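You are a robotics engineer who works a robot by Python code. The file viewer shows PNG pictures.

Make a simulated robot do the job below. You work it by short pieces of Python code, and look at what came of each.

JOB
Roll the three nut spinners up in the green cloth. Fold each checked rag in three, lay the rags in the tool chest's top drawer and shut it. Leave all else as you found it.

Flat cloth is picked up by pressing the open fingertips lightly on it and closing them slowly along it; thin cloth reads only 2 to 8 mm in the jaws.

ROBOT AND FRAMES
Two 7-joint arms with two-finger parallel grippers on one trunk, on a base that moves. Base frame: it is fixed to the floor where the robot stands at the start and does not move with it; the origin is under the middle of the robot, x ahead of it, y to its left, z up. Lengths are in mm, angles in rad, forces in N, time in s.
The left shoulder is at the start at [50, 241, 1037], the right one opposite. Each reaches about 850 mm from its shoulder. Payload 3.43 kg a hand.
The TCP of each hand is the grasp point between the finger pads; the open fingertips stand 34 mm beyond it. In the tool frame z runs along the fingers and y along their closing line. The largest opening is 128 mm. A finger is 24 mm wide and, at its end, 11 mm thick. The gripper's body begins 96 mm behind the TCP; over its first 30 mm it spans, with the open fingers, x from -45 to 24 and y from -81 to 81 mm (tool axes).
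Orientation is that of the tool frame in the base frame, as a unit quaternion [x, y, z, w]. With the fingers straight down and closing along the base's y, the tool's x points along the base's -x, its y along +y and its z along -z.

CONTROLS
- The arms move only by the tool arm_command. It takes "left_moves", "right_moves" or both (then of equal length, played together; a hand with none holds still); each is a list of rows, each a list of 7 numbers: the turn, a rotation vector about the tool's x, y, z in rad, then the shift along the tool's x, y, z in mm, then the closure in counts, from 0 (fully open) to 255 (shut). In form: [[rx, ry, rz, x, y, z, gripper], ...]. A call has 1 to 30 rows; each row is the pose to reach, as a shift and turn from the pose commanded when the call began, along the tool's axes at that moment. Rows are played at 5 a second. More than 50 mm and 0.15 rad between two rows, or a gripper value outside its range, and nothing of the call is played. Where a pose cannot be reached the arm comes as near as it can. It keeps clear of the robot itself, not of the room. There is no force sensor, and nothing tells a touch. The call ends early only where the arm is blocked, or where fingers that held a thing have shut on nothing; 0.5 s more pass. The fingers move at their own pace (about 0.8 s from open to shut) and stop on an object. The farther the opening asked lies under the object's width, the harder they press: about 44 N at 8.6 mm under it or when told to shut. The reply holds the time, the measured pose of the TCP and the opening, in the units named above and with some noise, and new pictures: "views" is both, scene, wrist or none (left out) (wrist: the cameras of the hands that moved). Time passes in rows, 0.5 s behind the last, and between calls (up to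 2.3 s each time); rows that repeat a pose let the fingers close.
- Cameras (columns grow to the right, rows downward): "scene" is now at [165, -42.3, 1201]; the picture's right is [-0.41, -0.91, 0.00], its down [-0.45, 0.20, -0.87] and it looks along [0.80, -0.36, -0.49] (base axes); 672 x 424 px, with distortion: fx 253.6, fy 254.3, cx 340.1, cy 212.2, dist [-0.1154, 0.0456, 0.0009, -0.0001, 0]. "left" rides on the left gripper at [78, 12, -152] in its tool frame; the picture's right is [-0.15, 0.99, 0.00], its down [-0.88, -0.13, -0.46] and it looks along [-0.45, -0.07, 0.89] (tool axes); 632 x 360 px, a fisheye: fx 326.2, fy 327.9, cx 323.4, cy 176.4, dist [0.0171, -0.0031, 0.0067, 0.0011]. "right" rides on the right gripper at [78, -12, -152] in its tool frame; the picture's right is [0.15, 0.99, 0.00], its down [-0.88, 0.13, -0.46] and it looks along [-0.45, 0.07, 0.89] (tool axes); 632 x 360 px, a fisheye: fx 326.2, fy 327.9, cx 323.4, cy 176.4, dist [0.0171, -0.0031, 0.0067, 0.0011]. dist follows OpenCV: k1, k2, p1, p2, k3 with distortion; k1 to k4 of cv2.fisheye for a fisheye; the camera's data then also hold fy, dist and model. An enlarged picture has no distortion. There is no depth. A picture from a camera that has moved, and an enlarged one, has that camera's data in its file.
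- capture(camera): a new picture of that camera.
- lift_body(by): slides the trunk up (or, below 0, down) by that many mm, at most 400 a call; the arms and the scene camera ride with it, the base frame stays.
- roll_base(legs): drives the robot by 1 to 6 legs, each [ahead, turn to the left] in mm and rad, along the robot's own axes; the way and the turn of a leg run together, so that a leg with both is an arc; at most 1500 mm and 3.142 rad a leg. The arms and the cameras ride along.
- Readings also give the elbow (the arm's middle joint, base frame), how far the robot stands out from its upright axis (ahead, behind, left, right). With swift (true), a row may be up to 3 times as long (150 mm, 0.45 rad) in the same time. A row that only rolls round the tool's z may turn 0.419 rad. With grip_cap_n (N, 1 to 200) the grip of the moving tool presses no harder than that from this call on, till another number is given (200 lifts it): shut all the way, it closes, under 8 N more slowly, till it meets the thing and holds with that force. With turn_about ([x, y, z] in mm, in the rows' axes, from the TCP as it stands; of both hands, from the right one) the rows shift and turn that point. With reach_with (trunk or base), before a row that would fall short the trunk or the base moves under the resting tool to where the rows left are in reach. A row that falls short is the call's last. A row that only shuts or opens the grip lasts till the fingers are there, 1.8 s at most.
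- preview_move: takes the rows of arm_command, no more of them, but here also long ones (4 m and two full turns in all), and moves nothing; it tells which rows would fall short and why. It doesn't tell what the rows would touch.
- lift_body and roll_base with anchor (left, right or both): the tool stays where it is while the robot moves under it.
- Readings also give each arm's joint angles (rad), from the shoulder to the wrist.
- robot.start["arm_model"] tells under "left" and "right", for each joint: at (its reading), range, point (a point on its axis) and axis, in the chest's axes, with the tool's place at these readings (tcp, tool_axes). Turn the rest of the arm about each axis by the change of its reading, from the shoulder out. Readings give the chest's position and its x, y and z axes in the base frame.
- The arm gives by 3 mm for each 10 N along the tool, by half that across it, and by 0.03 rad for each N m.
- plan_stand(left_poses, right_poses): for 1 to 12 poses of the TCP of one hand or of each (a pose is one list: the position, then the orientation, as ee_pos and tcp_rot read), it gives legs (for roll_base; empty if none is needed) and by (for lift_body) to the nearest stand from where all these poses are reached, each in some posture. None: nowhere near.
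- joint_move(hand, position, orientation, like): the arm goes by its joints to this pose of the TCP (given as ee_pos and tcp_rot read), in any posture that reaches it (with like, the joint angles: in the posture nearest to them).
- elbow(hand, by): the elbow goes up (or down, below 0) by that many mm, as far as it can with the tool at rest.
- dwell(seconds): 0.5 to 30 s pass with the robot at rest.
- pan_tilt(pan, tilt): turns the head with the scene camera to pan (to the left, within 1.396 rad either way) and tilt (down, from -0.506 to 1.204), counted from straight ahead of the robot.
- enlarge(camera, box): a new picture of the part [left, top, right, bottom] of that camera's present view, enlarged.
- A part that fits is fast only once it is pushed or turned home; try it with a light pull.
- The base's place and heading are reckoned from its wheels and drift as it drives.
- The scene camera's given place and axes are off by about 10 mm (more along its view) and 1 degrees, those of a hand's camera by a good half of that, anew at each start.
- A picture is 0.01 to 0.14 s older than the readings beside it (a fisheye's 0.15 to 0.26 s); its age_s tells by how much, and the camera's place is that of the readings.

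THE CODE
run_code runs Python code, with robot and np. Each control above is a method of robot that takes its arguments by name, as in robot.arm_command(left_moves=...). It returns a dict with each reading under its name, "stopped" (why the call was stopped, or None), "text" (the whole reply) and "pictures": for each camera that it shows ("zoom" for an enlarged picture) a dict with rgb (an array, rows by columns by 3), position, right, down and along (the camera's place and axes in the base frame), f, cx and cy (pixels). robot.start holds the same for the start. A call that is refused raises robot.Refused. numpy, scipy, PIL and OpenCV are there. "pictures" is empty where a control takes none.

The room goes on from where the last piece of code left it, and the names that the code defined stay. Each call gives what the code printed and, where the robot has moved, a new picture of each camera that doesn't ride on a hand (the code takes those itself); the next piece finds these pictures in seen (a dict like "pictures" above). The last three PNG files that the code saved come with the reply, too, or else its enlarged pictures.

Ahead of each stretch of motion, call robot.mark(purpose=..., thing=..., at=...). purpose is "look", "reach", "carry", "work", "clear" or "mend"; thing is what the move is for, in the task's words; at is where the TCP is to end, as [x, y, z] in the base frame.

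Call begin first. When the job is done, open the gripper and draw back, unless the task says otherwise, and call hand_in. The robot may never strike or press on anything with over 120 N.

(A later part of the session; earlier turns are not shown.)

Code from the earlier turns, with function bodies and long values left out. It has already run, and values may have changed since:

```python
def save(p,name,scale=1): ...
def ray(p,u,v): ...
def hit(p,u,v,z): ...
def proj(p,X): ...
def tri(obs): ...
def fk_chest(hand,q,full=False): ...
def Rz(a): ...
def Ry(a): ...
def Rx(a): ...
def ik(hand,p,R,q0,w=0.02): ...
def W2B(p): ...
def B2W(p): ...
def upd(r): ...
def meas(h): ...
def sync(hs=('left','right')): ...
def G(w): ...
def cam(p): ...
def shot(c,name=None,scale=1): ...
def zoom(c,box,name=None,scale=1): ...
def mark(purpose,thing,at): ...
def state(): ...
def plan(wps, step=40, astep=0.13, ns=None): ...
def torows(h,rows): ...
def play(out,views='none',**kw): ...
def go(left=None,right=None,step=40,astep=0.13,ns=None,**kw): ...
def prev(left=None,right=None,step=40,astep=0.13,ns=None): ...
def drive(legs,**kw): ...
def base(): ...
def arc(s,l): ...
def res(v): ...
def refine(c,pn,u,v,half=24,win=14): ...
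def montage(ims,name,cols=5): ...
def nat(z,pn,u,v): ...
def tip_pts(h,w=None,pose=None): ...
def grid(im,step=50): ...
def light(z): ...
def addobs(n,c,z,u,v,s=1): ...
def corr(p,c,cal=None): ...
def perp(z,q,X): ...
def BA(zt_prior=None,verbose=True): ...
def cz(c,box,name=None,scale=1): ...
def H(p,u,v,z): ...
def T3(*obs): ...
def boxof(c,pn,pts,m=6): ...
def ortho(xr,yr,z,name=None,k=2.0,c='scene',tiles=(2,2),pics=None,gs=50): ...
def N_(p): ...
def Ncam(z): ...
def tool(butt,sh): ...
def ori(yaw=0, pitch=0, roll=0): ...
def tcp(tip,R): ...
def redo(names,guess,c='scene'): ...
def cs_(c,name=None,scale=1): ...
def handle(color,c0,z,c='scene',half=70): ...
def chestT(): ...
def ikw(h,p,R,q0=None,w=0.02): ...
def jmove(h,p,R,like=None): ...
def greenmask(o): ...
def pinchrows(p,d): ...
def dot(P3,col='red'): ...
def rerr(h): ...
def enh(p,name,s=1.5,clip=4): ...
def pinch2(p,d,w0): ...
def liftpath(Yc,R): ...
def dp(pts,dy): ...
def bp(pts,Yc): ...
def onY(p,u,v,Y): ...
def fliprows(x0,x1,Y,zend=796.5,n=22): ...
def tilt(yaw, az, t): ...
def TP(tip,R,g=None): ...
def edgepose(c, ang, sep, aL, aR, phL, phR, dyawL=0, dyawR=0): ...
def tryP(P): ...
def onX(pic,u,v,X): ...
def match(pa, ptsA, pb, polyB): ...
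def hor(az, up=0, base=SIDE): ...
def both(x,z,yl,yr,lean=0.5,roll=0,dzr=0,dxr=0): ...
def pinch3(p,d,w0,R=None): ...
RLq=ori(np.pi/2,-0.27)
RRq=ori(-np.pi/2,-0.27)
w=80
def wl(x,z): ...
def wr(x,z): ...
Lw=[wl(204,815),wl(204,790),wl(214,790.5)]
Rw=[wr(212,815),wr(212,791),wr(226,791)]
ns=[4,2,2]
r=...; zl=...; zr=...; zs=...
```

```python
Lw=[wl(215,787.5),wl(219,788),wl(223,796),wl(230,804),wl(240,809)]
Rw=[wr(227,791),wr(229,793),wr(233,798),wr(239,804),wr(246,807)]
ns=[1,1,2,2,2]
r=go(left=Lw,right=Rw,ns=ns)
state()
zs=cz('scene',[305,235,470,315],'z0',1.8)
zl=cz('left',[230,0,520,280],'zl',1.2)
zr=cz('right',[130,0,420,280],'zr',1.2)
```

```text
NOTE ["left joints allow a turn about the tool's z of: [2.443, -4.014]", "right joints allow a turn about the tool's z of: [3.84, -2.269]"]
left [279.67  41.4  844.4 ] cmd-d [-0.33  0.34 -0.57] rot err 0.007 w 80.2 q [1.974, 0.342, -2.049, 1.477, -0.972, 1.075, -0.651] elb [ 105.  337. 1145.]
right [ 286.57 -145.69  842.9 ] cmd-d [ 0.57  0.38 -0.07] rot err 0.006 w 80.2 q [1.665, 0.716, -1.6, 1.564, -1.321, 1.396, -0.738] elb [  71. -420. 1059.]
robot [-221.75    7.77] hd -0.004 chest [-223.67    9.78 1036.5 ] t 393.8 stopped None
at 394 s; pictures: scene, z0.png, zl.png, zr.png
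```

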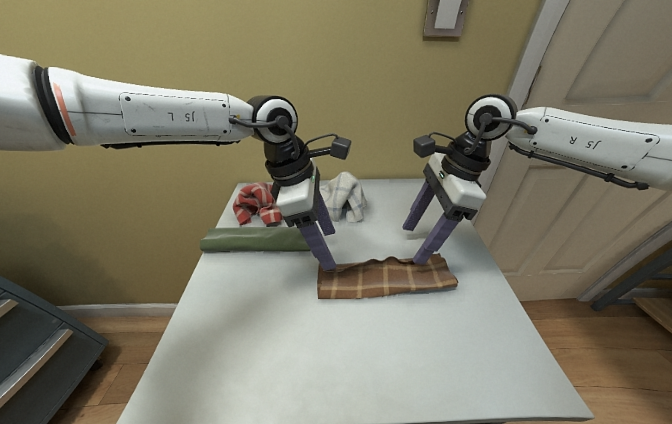

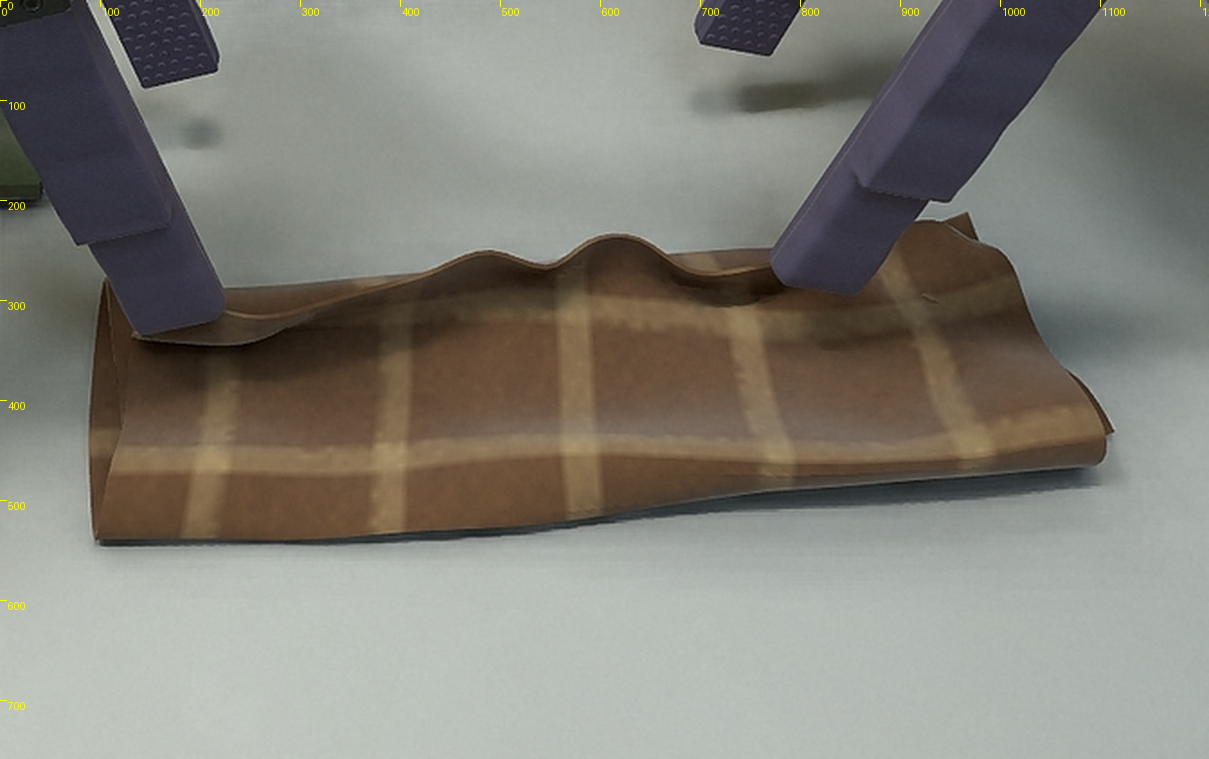

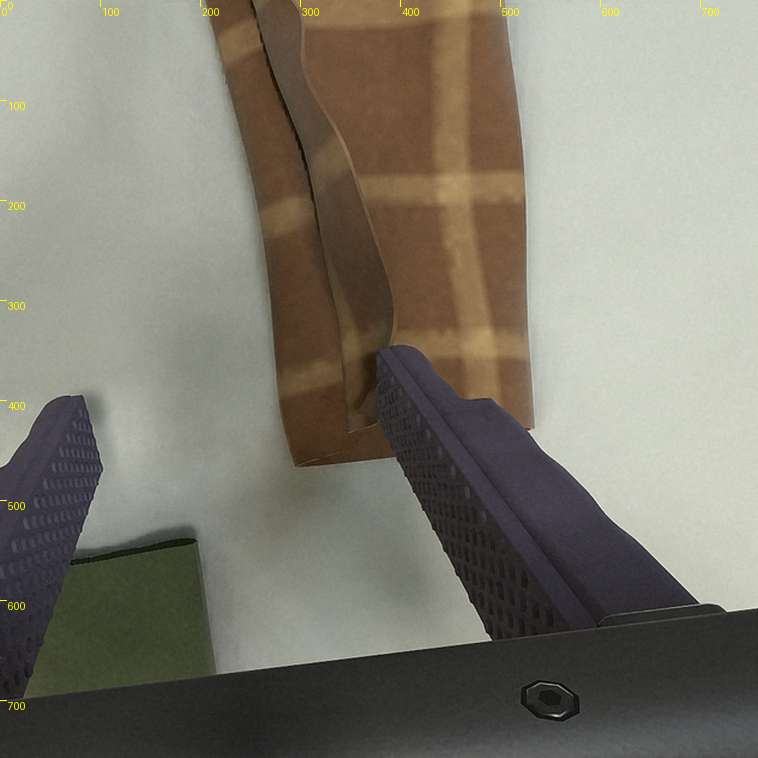

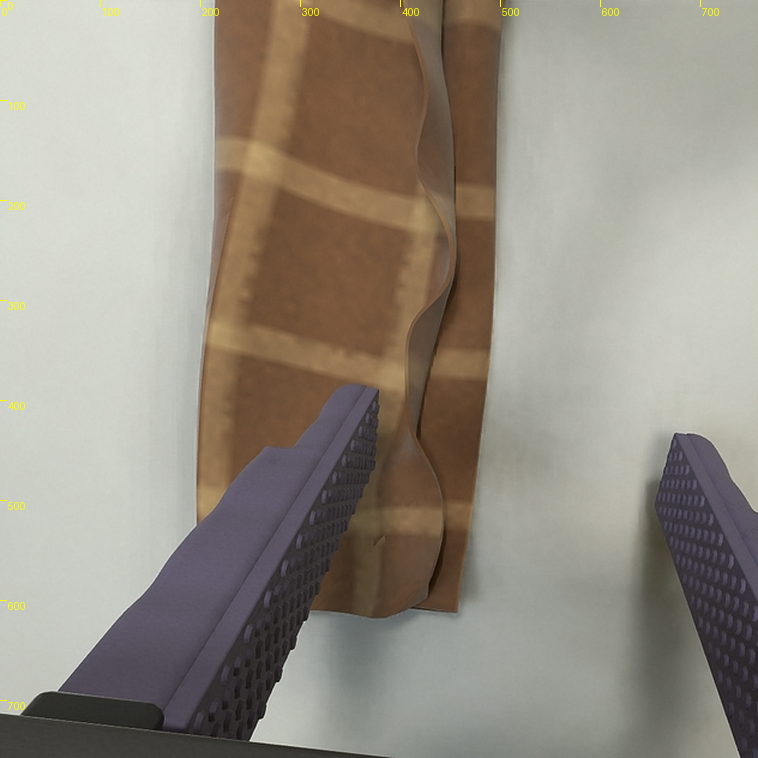

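```python
Lw=[wl(238,815),wl(219,814),wl(217,794),wl(230,796),wl(245,800),wl(260,798),wl(268,792)]
Rw=[wr(246,807),wr(246,805),wr(246,801),wr(249,800),wr(257,800),wr(268,797),wr(274,792)]
ns=[1,1,2,2,2,2,2]
r=go(left=Lw,right=Rw,ns=ns)
state()
zs=cz('scene',[305,235,470,315],'z0',1.8)
zl=cz('left',[230,0,520,280],'zl',1.2)
zr=cz('right',[130,0,420,280],'zr',1.2)
```

```text
NOTE ["left joints allow a turn about the tool's z of: [2.269, -4.014]", "right joints allow a turn about the tool's z of: [4.189, -2.094]"]
left [308.12  41.46 827.3 ] cmd-d [ 0.12  0.4  -0.67] rot err 0.007 w 80.2 q [1.909, 0.293, -2.054, 1.333, -0.958, 1.091, -0.737] elb [ 115.  323. 1127.]
right [ 314.02 -145.74  827.7 ] cmd-d [ 0.02  0.33 -0.27] rot err 0.006 w 80.2 q [1.632, 0.651, -1.604, 1.424, -1.33, 1.391, -0.817] elb [  84. -404. 1051.]
robot [-221.75    7.77] hd -0.004 chest [-223.57    9.79 1035.7 ] t 396.8 stopped None
at 397 s; pictures: scene, z0.png, zl.png, zr.png
```

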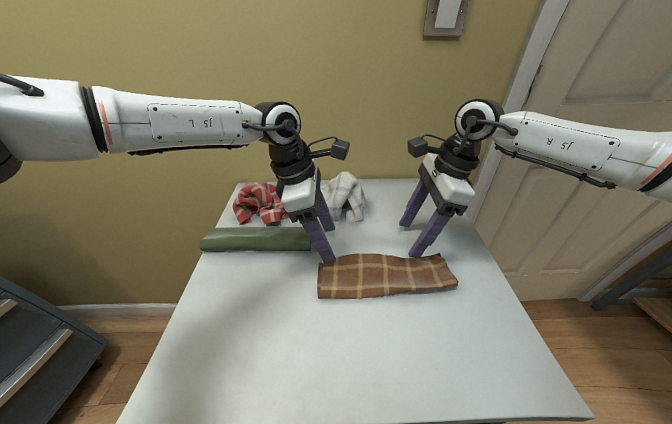

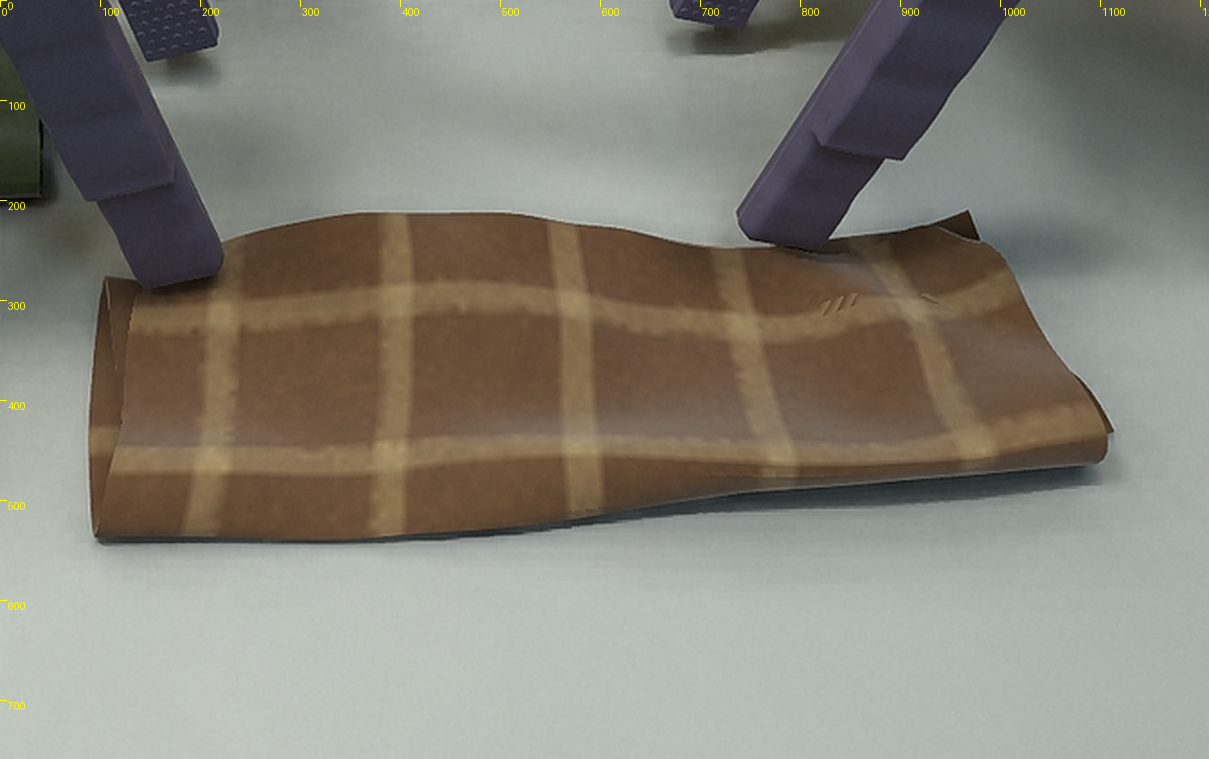

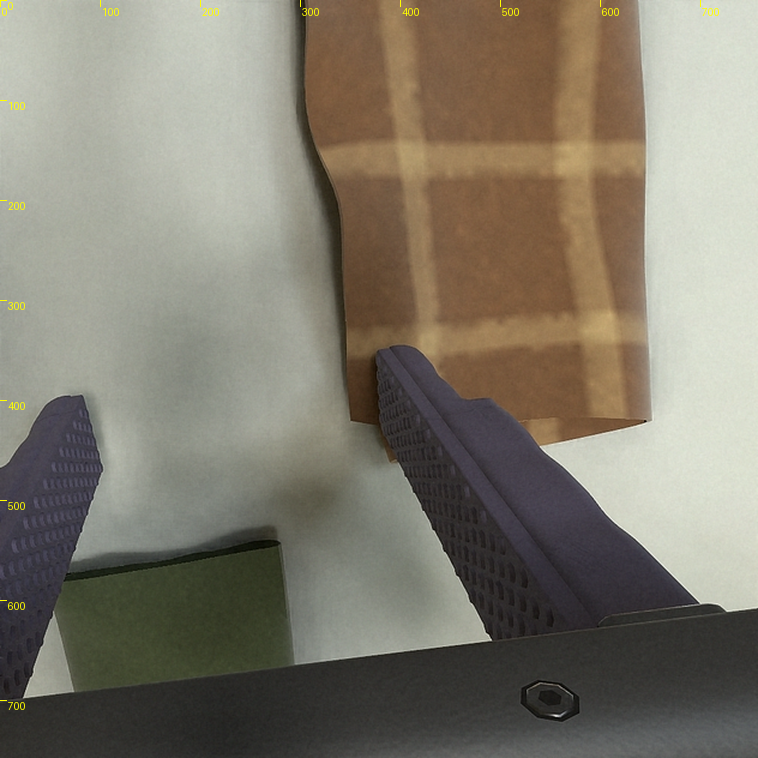

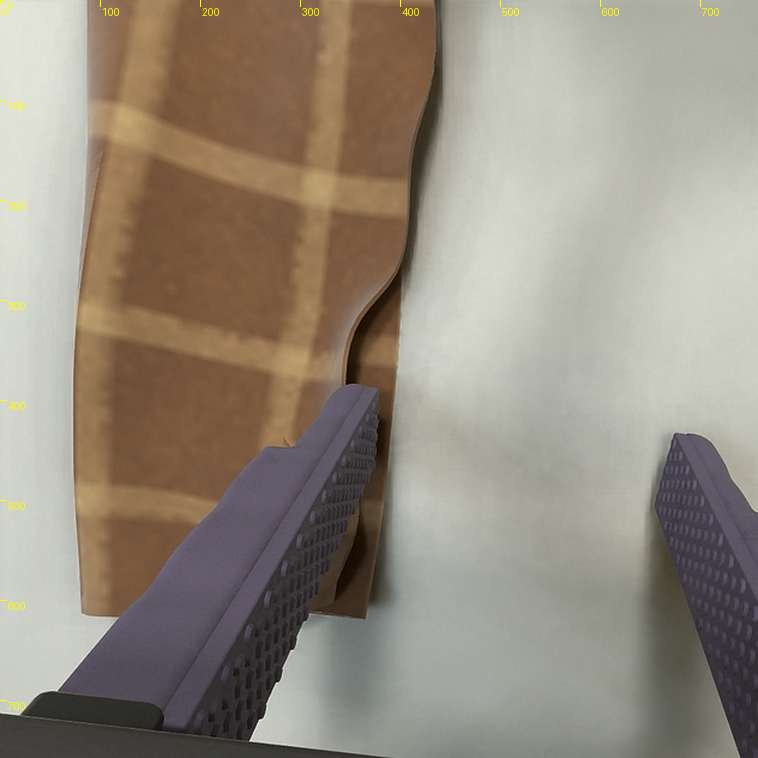

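```python
RVr=ori(-np.pi/2)
Lw=[wl(270,812),TP((270,130,870),ori(np.pi/2,-0.5),G(40)),TP((220,260,920),ori(np.pi/2,-0.9),G(30)),(None,None,None)]
Rw=[wr(284,812),TP((290,-70,845),ori(-np.pi/2,-0.2),G(60)),TP((232,62,830),ori(-np.pi/2,-0.05),G(48)),TP((225,76,800),RVr,G(48))]
ns=[2,3,4,2]
r=prev(left=Lw,right=Rw,ns=ns)
if 'every row' in r['text']:
    mark('reach','brown checked rag',Rw[-1][0])
    r=go(left=Lw,right=Rw,ns=ns)
    state()
```

```text
13 rows: every row is in reach
NOTE ["left joints allow a turn about the tool's z of: [1.745, -4.538]", "right joints allow a turn about the tool's z of: [3.316, -2.618]"]
left [220.45 286.57 941.2 ] cmd-d [ 0.45 -0.06  0.07] rot err 0.005 w 28.9 q [1.925, 1.283, -1.854, 1.595, -0.599, 1.372, -1.333] elb [ -71.  542. 1068.]
right [224.48  75.95 833.8 ] cmd-d [-0.52 -0.05 -0.2 ] rot err 0.006 w 49.8 q [1.752, -0.005, -1.698, 1.339, -1.367, 1.485, -0.251] elb [ 132. -211. 1090.]
robot [-221.75    7.77] hd -0.004 chest [-223.67    9.78 1036.6 ] t 400.0 stopped None
at 400 s; pictures: scene
```

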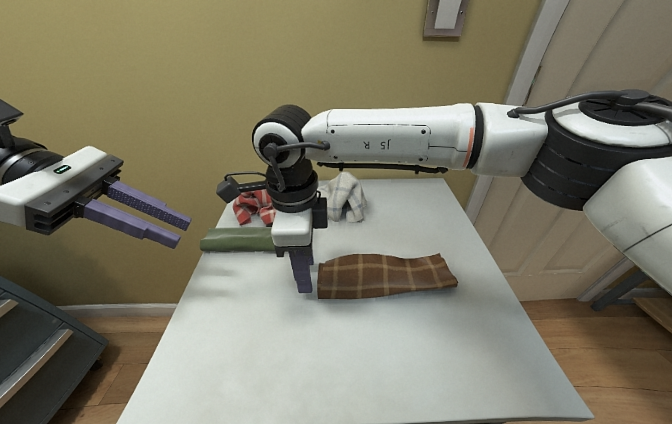

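```python
zs=cz('scene',[285,235,470,315],'z0',1.8)
zl=cz('left',[220,0,430,180],'zl',1.3)
```

```text
at 400 s; pictures: z0.png, zl.png
```

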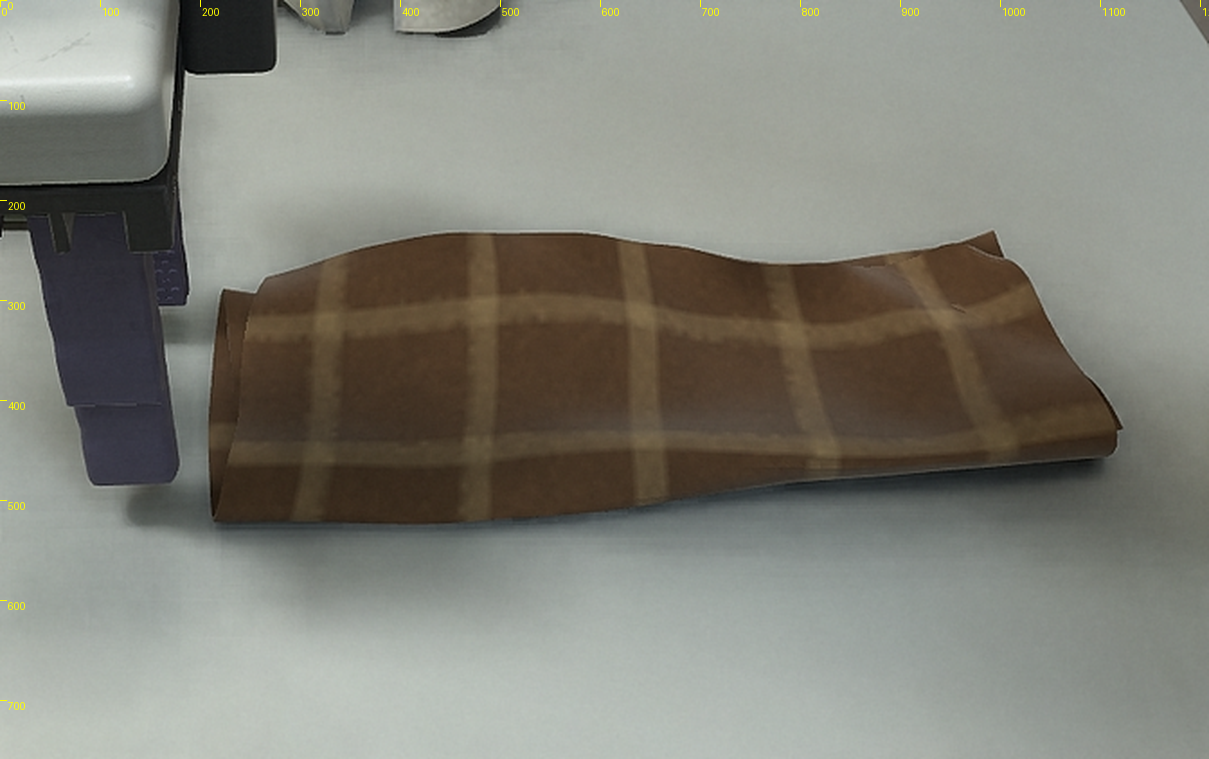

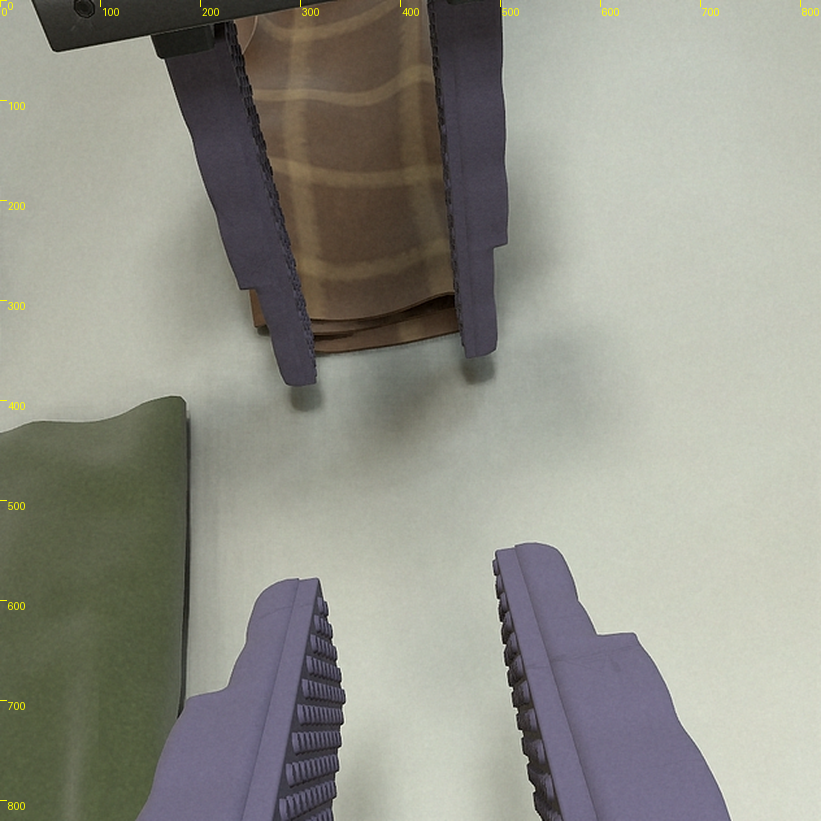

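```python
Rw=[TP((225.5,74,780),RVr,G(54)),TP((226,55,780),RVr),TP((227,0,780),RVr)]
mark('carry','brown checked rag',tcp((228,-84,780),RVr))
r=go(right=Rw,ns=[2,2,3])
state()
zs=cz('scene',[330,235,520,315],'z0',1.8)
```

```text
NOTE ["right joints allow a turn about the tool's z of: [3.316, -2.618]"]
left [220.52 286.88 941.  ] cmd-d [ 0.52  0.25 -0.13] rot err 0.004 w 28.9 q [1.925, 1.283, -1.854, 1.595, -0.599, 1.372, -1.333] elb [ -71.  542. 1068.]
right [226.48   0.15 814.2 ] cmd-d [-0.52  0.15  0.2 ] rot err 0.009 w 54.0 q [1.735, 0.232, -1.733, 1.564, -1.414, 1.442, -0.267] elb [ 128. -284. 1083.]
robot [-221.75    7.77] hd -0.004 chest [-223.58    9.89 1036.6 ] t 401.9 stopped None
at 402 s; pictures: scene, z0.png
```

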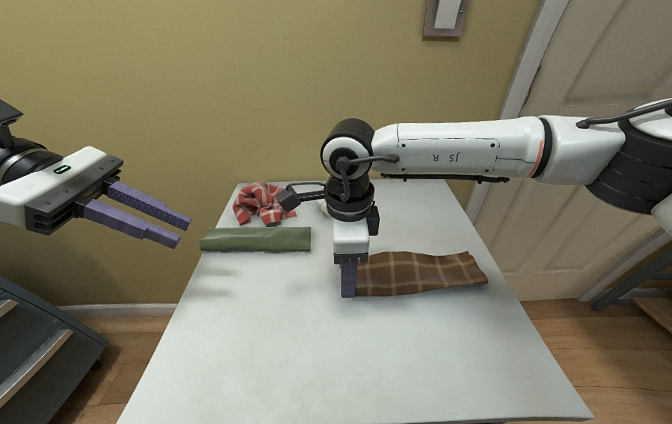

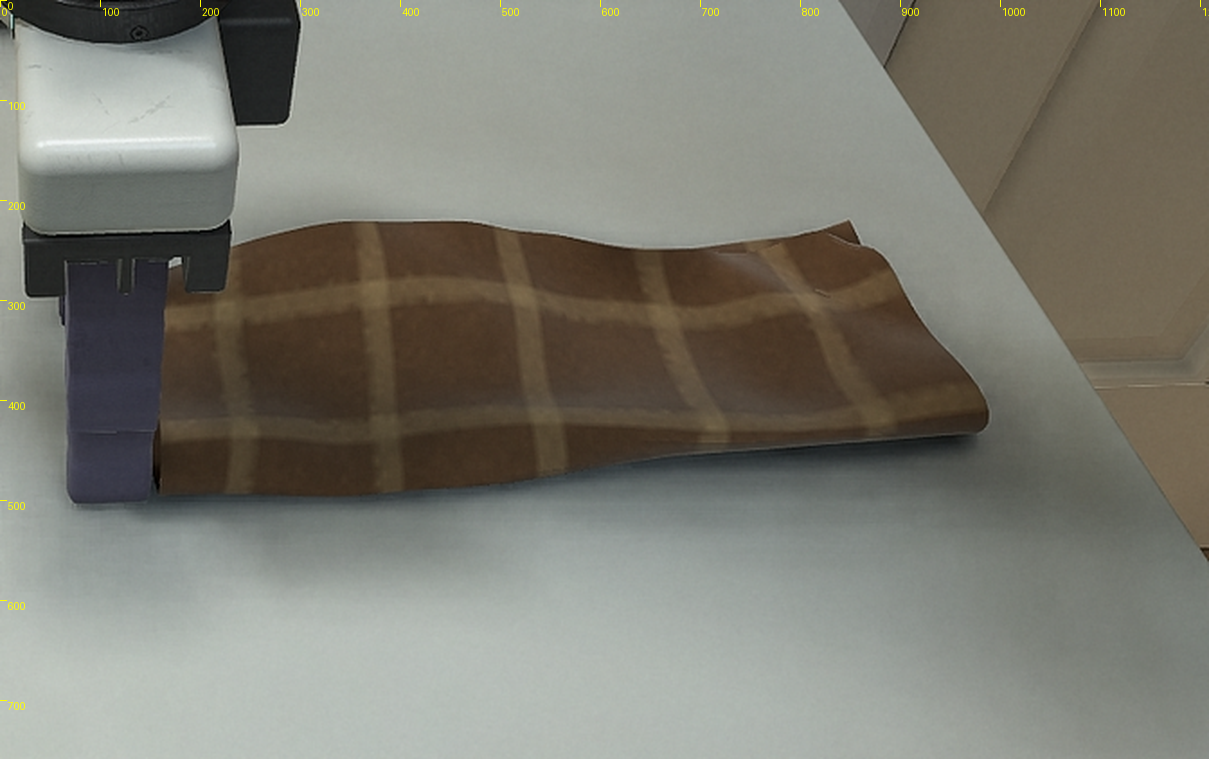

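```python
r=go(right=[TP((229,-85,780),RVr)],step=22)
RB=ori(-np.pi,-0.25)
Rw=[TP((229,-76,800),RVr,G(54)),TP((290,-50,850),tilt(-2.3,0.5,0.15),G(40)),TP((385,-22,850),RB,G(34))]
r=prev(right=Rw+[TP((415,-25,782),RB)])
if 'every row' in r['text']:
    mark('reach','white checked rag',Rw[-1][0])
    r=go(right=Rw)
    state()
```

```text
NOTE ["right joints allow a turn about the tool's z of: [3.665, -2.618]"]
16 rows: every row is in reach
NOTE ["right joints allow a turn about the tool's z of: [2.094, -3.84]"]
left [220.46 286.48 941.3 ] cmd-d [ 0.46 -0.16  0.17] rot err 0.005 w 28.9 q [1.977, 1.278, -1.916, 1.595, -0.581, 1.365, -1.344] elb [ -72.  542. 1072.]
right [376.87 -21.73 883.5 ] cmd-d [0.28 0.27 0.56] rot err 0.007 w 36.1 q [1.852, 0.131, -1.799, 1.105, -1.436, 1.381, 0.956] elb [ 125. -253. 1117.]
robot [-221.75    7.77] hd -0.004 chest [-223.65    9.58 1035.4 ] t 406.6 stopped None
at 407 s; pictures: scene
```

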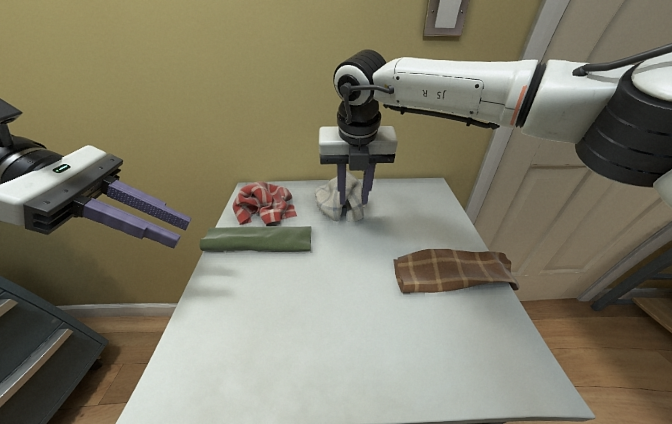

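```python
zs=cz('scene',[385,235,575,315],'z0',1.6)
zr=cz('right',[180,0,480,230],'zr',1.5)
sW=cz('scene',[302,165,382,228],'sW',1.7)
```

```text
at 407 s; pictures: z0.png, zr.png, sW.png
```

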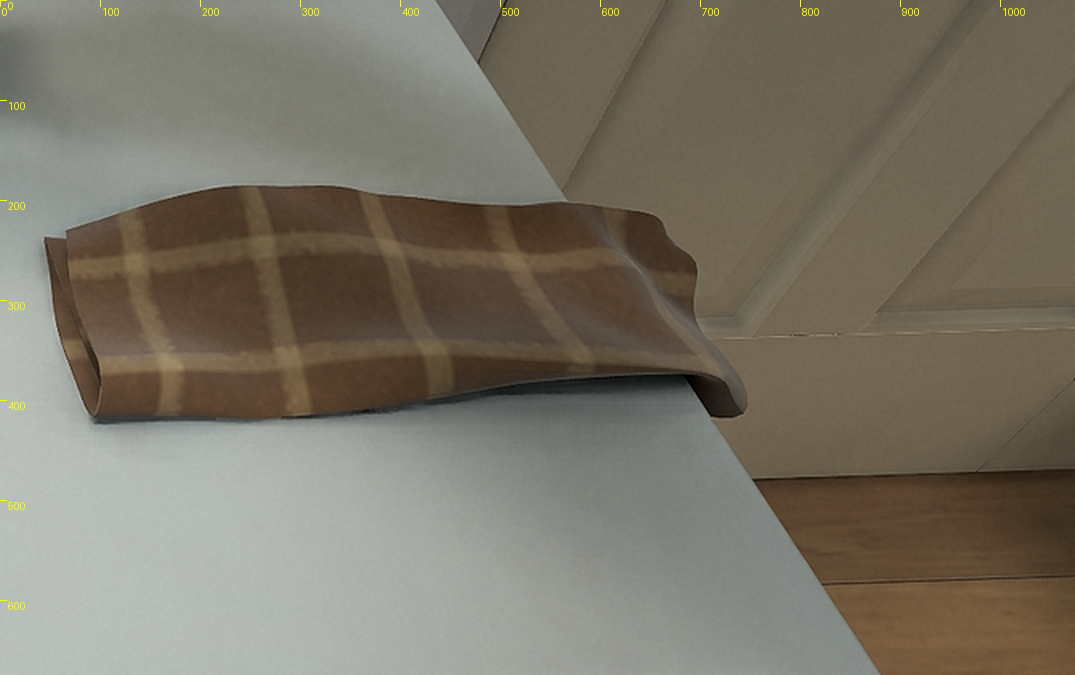

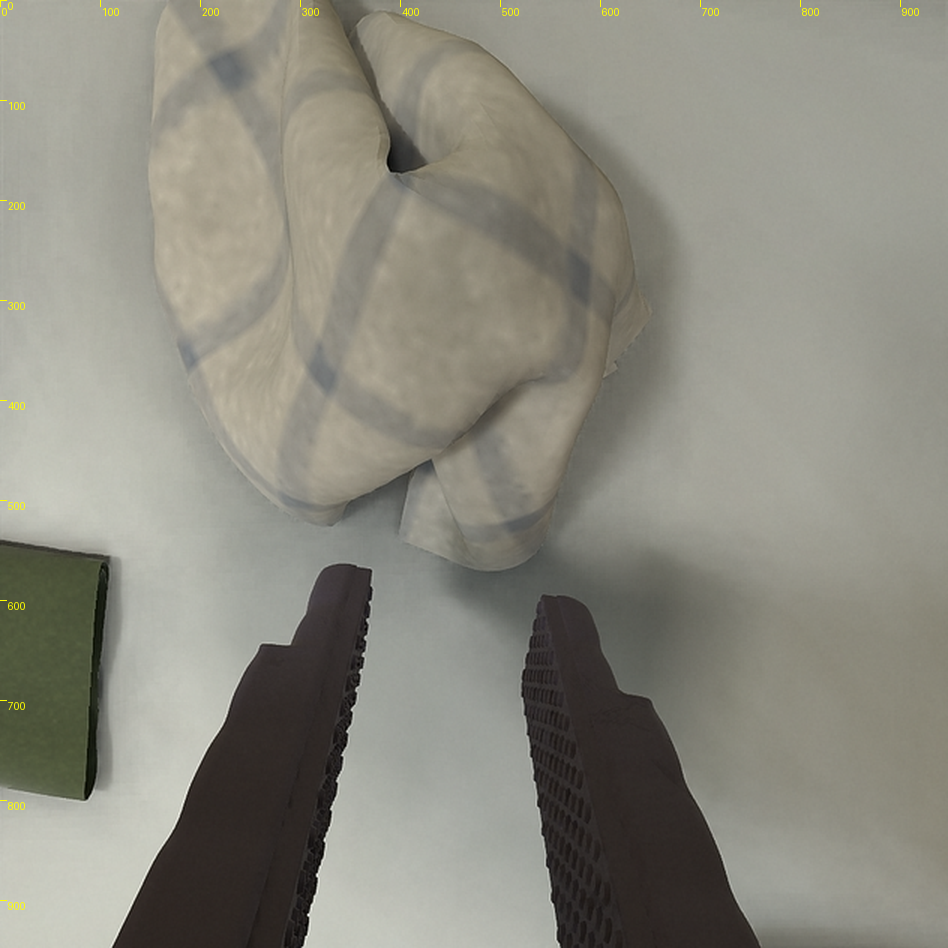

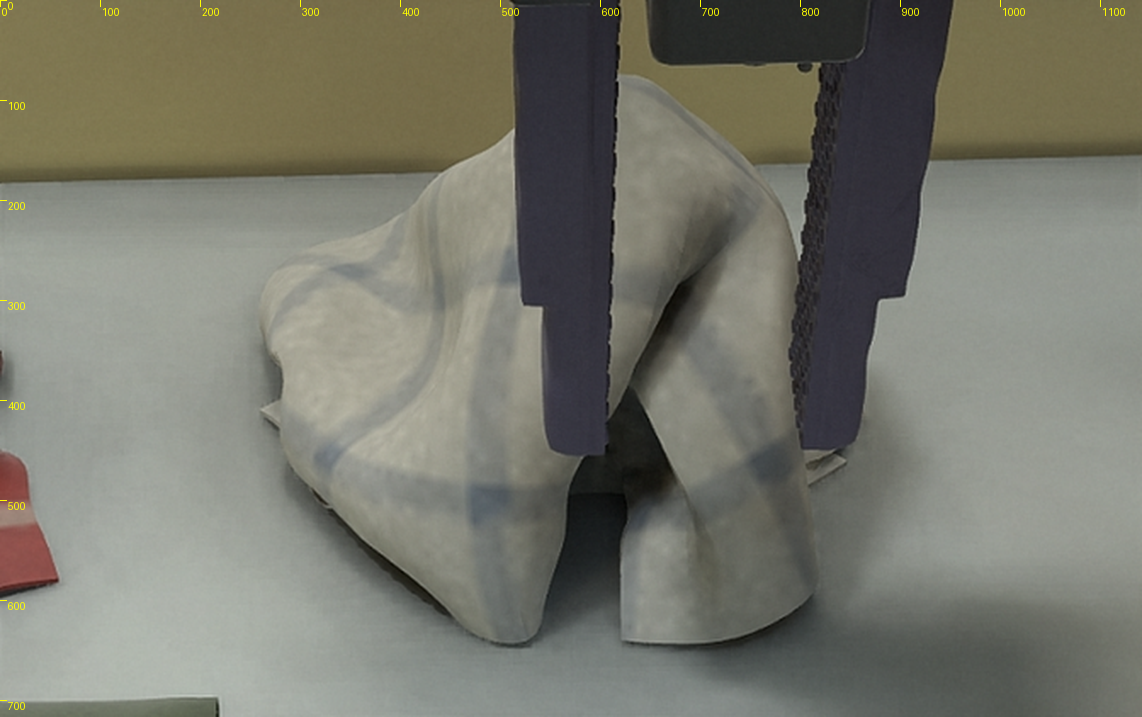

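```python
print(T3((zr,400,540),(sW,622,643)))
match(sW,[(680,645),(740,638),(790,615),(815,595)],zr,[(400,540),(440,556),(470,568),(500,571),(530,560),(548,535),(556,505)])
print('stripe x',T3((zr,520,520),(sW,770,462)))
print('right corner',T3((zr,606,376),(sW,845,461)))
print('left pleat',T3((zr,330,525),(sW,520,643)))
```

```text
(array([400.39,  -6.31, 779.18]), [1.1, 1.1])
(680, 645) [445. 558.] [397.3 -19.5 780.8] [0.1, 0.1]
(740, 638) [487. 570.] [395.9 -32.2 783.6] [0.0, 0.0]
(790, 615) [525. 562.] [400.1 -43.  786. ] [0.1, 0.1]
(815, 595) [555. 509.] [416.6 -50.4 777.4] [0.1, 0.1]
stripe x (array([412.91, -37.25, 817.24]), [1.4, 1.4])
right corner (array([455.47, -59.13, 783.9 ]), [2.0, 2.0])
left pleat (array([401.69,  15.27, 778.84]), [0.9, 0.9])
at 407 s; pictures: none, as the robot has not moved
```

```python
RB=ori(-np.pi,-0.38)
Rw=[TP((396,-27,815),RB,G(52)),TP((408,-27,786.5),RB,G(52)),(None,None,G(30)),(None,None,255),(None,None,255)]
ns=[2,2,1,1,1]
r=prev(right=Rw,ns=ns)
if 'every row' in r['text']:
    mark('reach','white checked rag',Rw[1][0])
    r=go(right=Rw,ns=ns)
    state()
    zr=cz('right',[180,0,480,230],'zr',1.3)
```

```text
7 rows: every row is in reach
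NOTE ["right joints allow a turn about the tool's z of: [1.92, -4.014]"]
left [220.32 286.86 941.2 ] cmd-d [0.32 0.23 0.07] rot err 0.005 w 28.9 q [1.977, 1.278, -1.916, 1.595, -0.581, 1.365, -1.346] elb [ -72.  542. 1072.]
right [395.42 -26.12 818.5 ] cmd-d [0.04 0.88 0.43] rot err 0.004 w 3.4 q [1.768, 0.164, -1.89, 1.216, -1.623, 1.178, 1.089] elb [ 130. -264. 1090.]
robot [-221.75    7.77] hd -0.004 chest [-223.67    9.78 1035.4 ] t 418.0 stopped None
at 418 s; pictures: scene, zr.png
```

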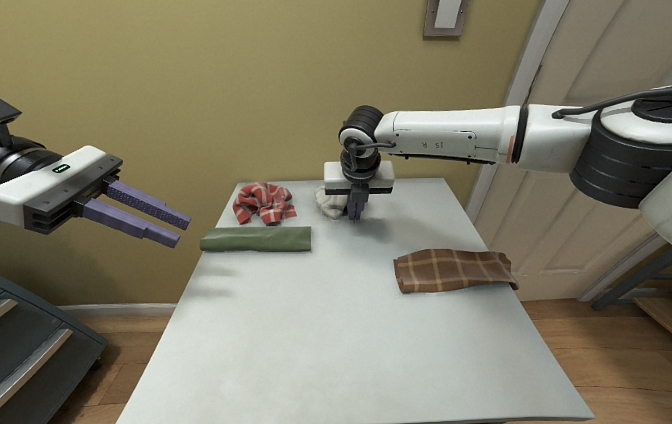

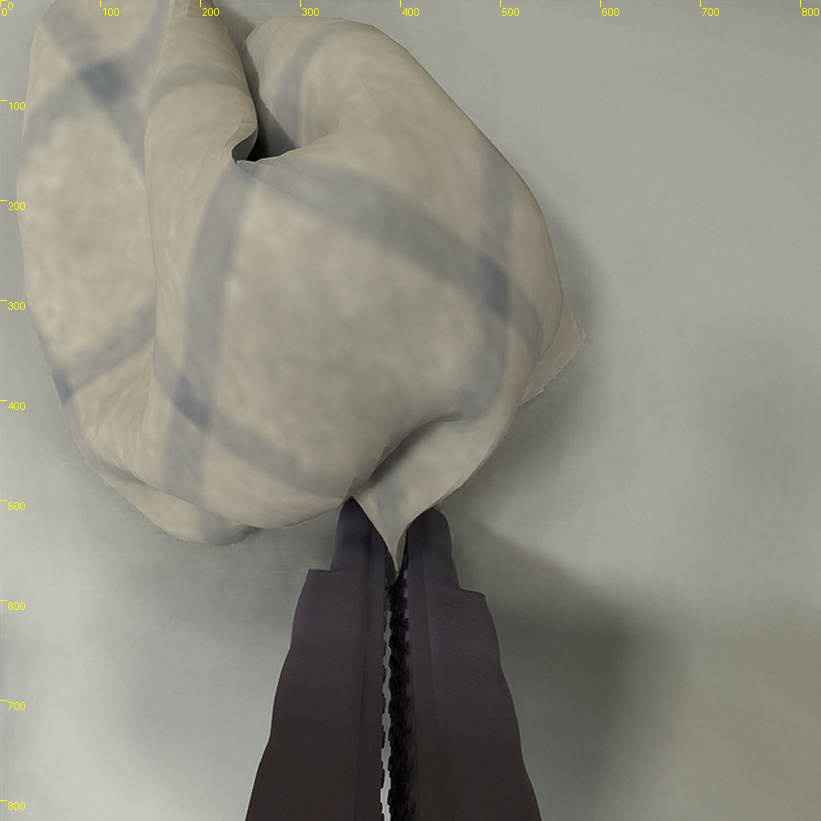

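```python
RH=Rz(-1.9)@ori(-np.pi/2,-0.65)
Rw=[TP((395,-30,850),RB),TP((340,-45,980),ori(-np.pi-0.1,-0.5)),TP((290,-60,1090),ori(-np.pi-0.25,-0.6)),TP((260,-65,1140),RH)]
Lw=[(None,None,None),TP((200,240,930),hor(-1.45,-0.45)),TP((180,190,935),hor(-1.3,-0.25)),TP((170,150,935),hor(-1.2,-0.1))]
r=prev(left=Lw,right=Rw)
if 'every row' in r['text']:
    mark('work','white checked rag',Rw[-1][0])
    r=go(left=Lw,right=Rw,step=33)
    state()
```

```text
12 rows: every row is in reach
NOTE ["left joints allow a turn about the tool's z of: [1.222, -4.712]", "right joints allow a turn about the tool's z of: [1.571, -4.363]"]
left [157.7  181.88 938.4 ] cmd-d [-0.04  0.35  0.01] rot err 0.005 w 28.9 q [1.766, 1.637, -2.039, 2.26, -0.051, 0.553, -1.787] elb [-174.  562. 1026.]
right [ 239.47  -59.72 1167.1 ] cmd-d [-1.06 -1.38  0.03] rot err 0.010 w 3.4 q [2.487, 0.258, -1.649, 1.496, -1.36, 1.765, 1.487] elb [  12. -291. 1276.]
robot [-221.75    7.77] hd -0.004 chest [-223.56    9.69 1035.5 ] t 421.1 stopped None
at 421 s; pictures: scene
```

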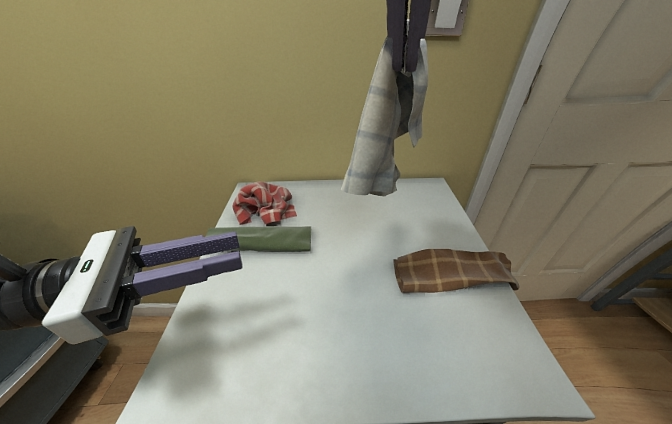

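```python
s=cs_('scene','s0',1.6); l=cs_('left','l0',2); zs=cz('scene',[320,40,460,270],'z0',2)
```

```text
at 424 s; pictures: s0.png, l0.png, z0.png
```

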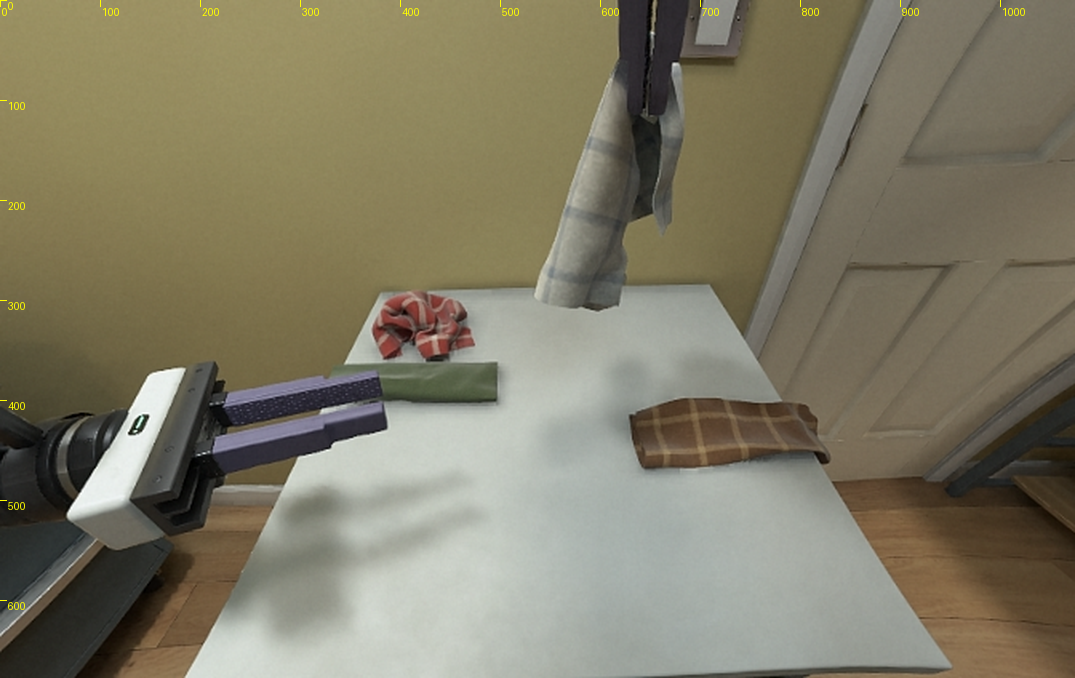

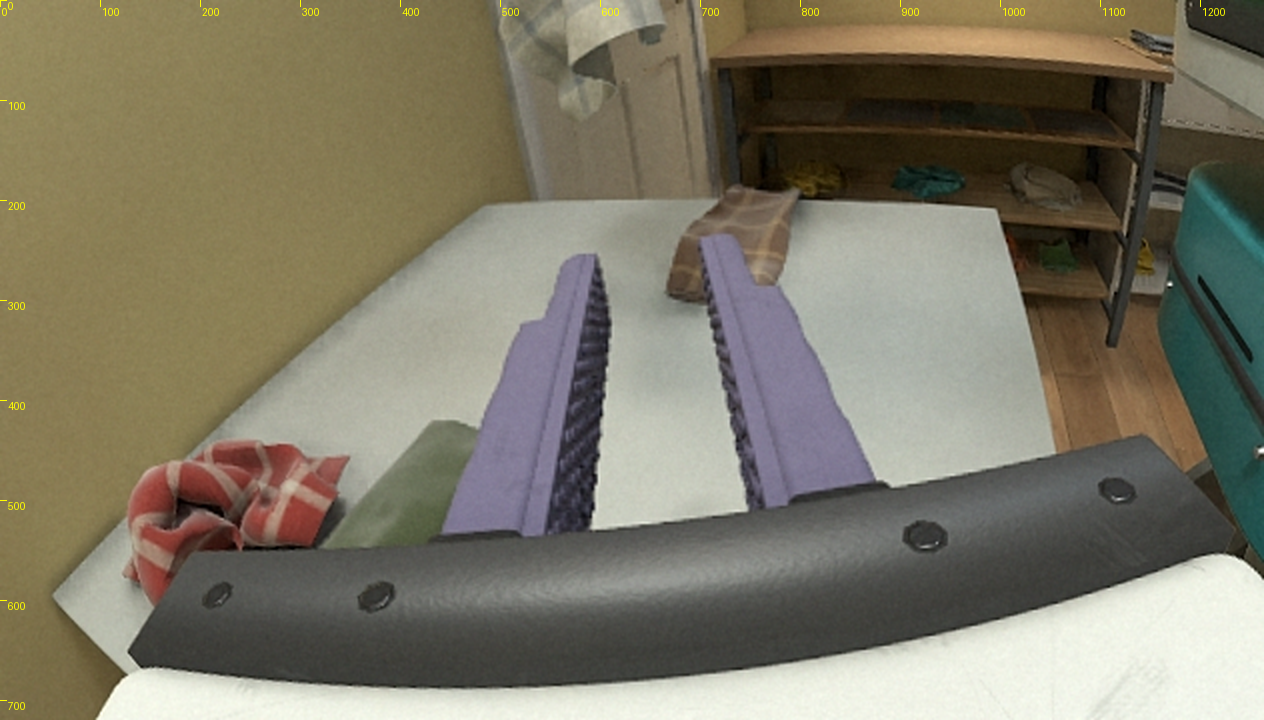

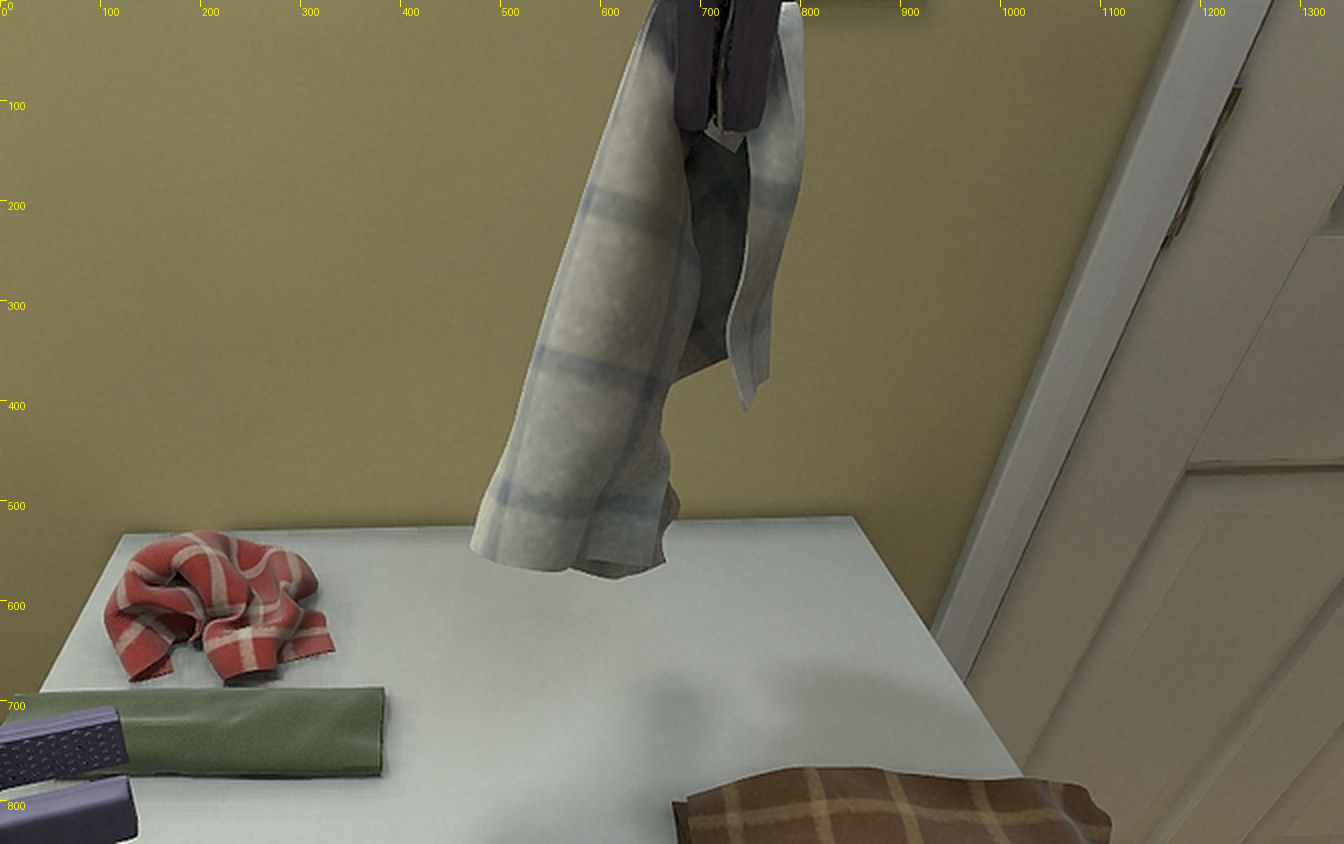

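```python
zs=cz('scene',[330,110,440,205],'z0',1.7)
zl=cz('left',[230,0,350,75],'zl',1.4)
zr=cz('right',[200,0,450,250],'zr',1.4)
```

```text
at 424 s; pictures: z0.png, zl.png, zr.png
```

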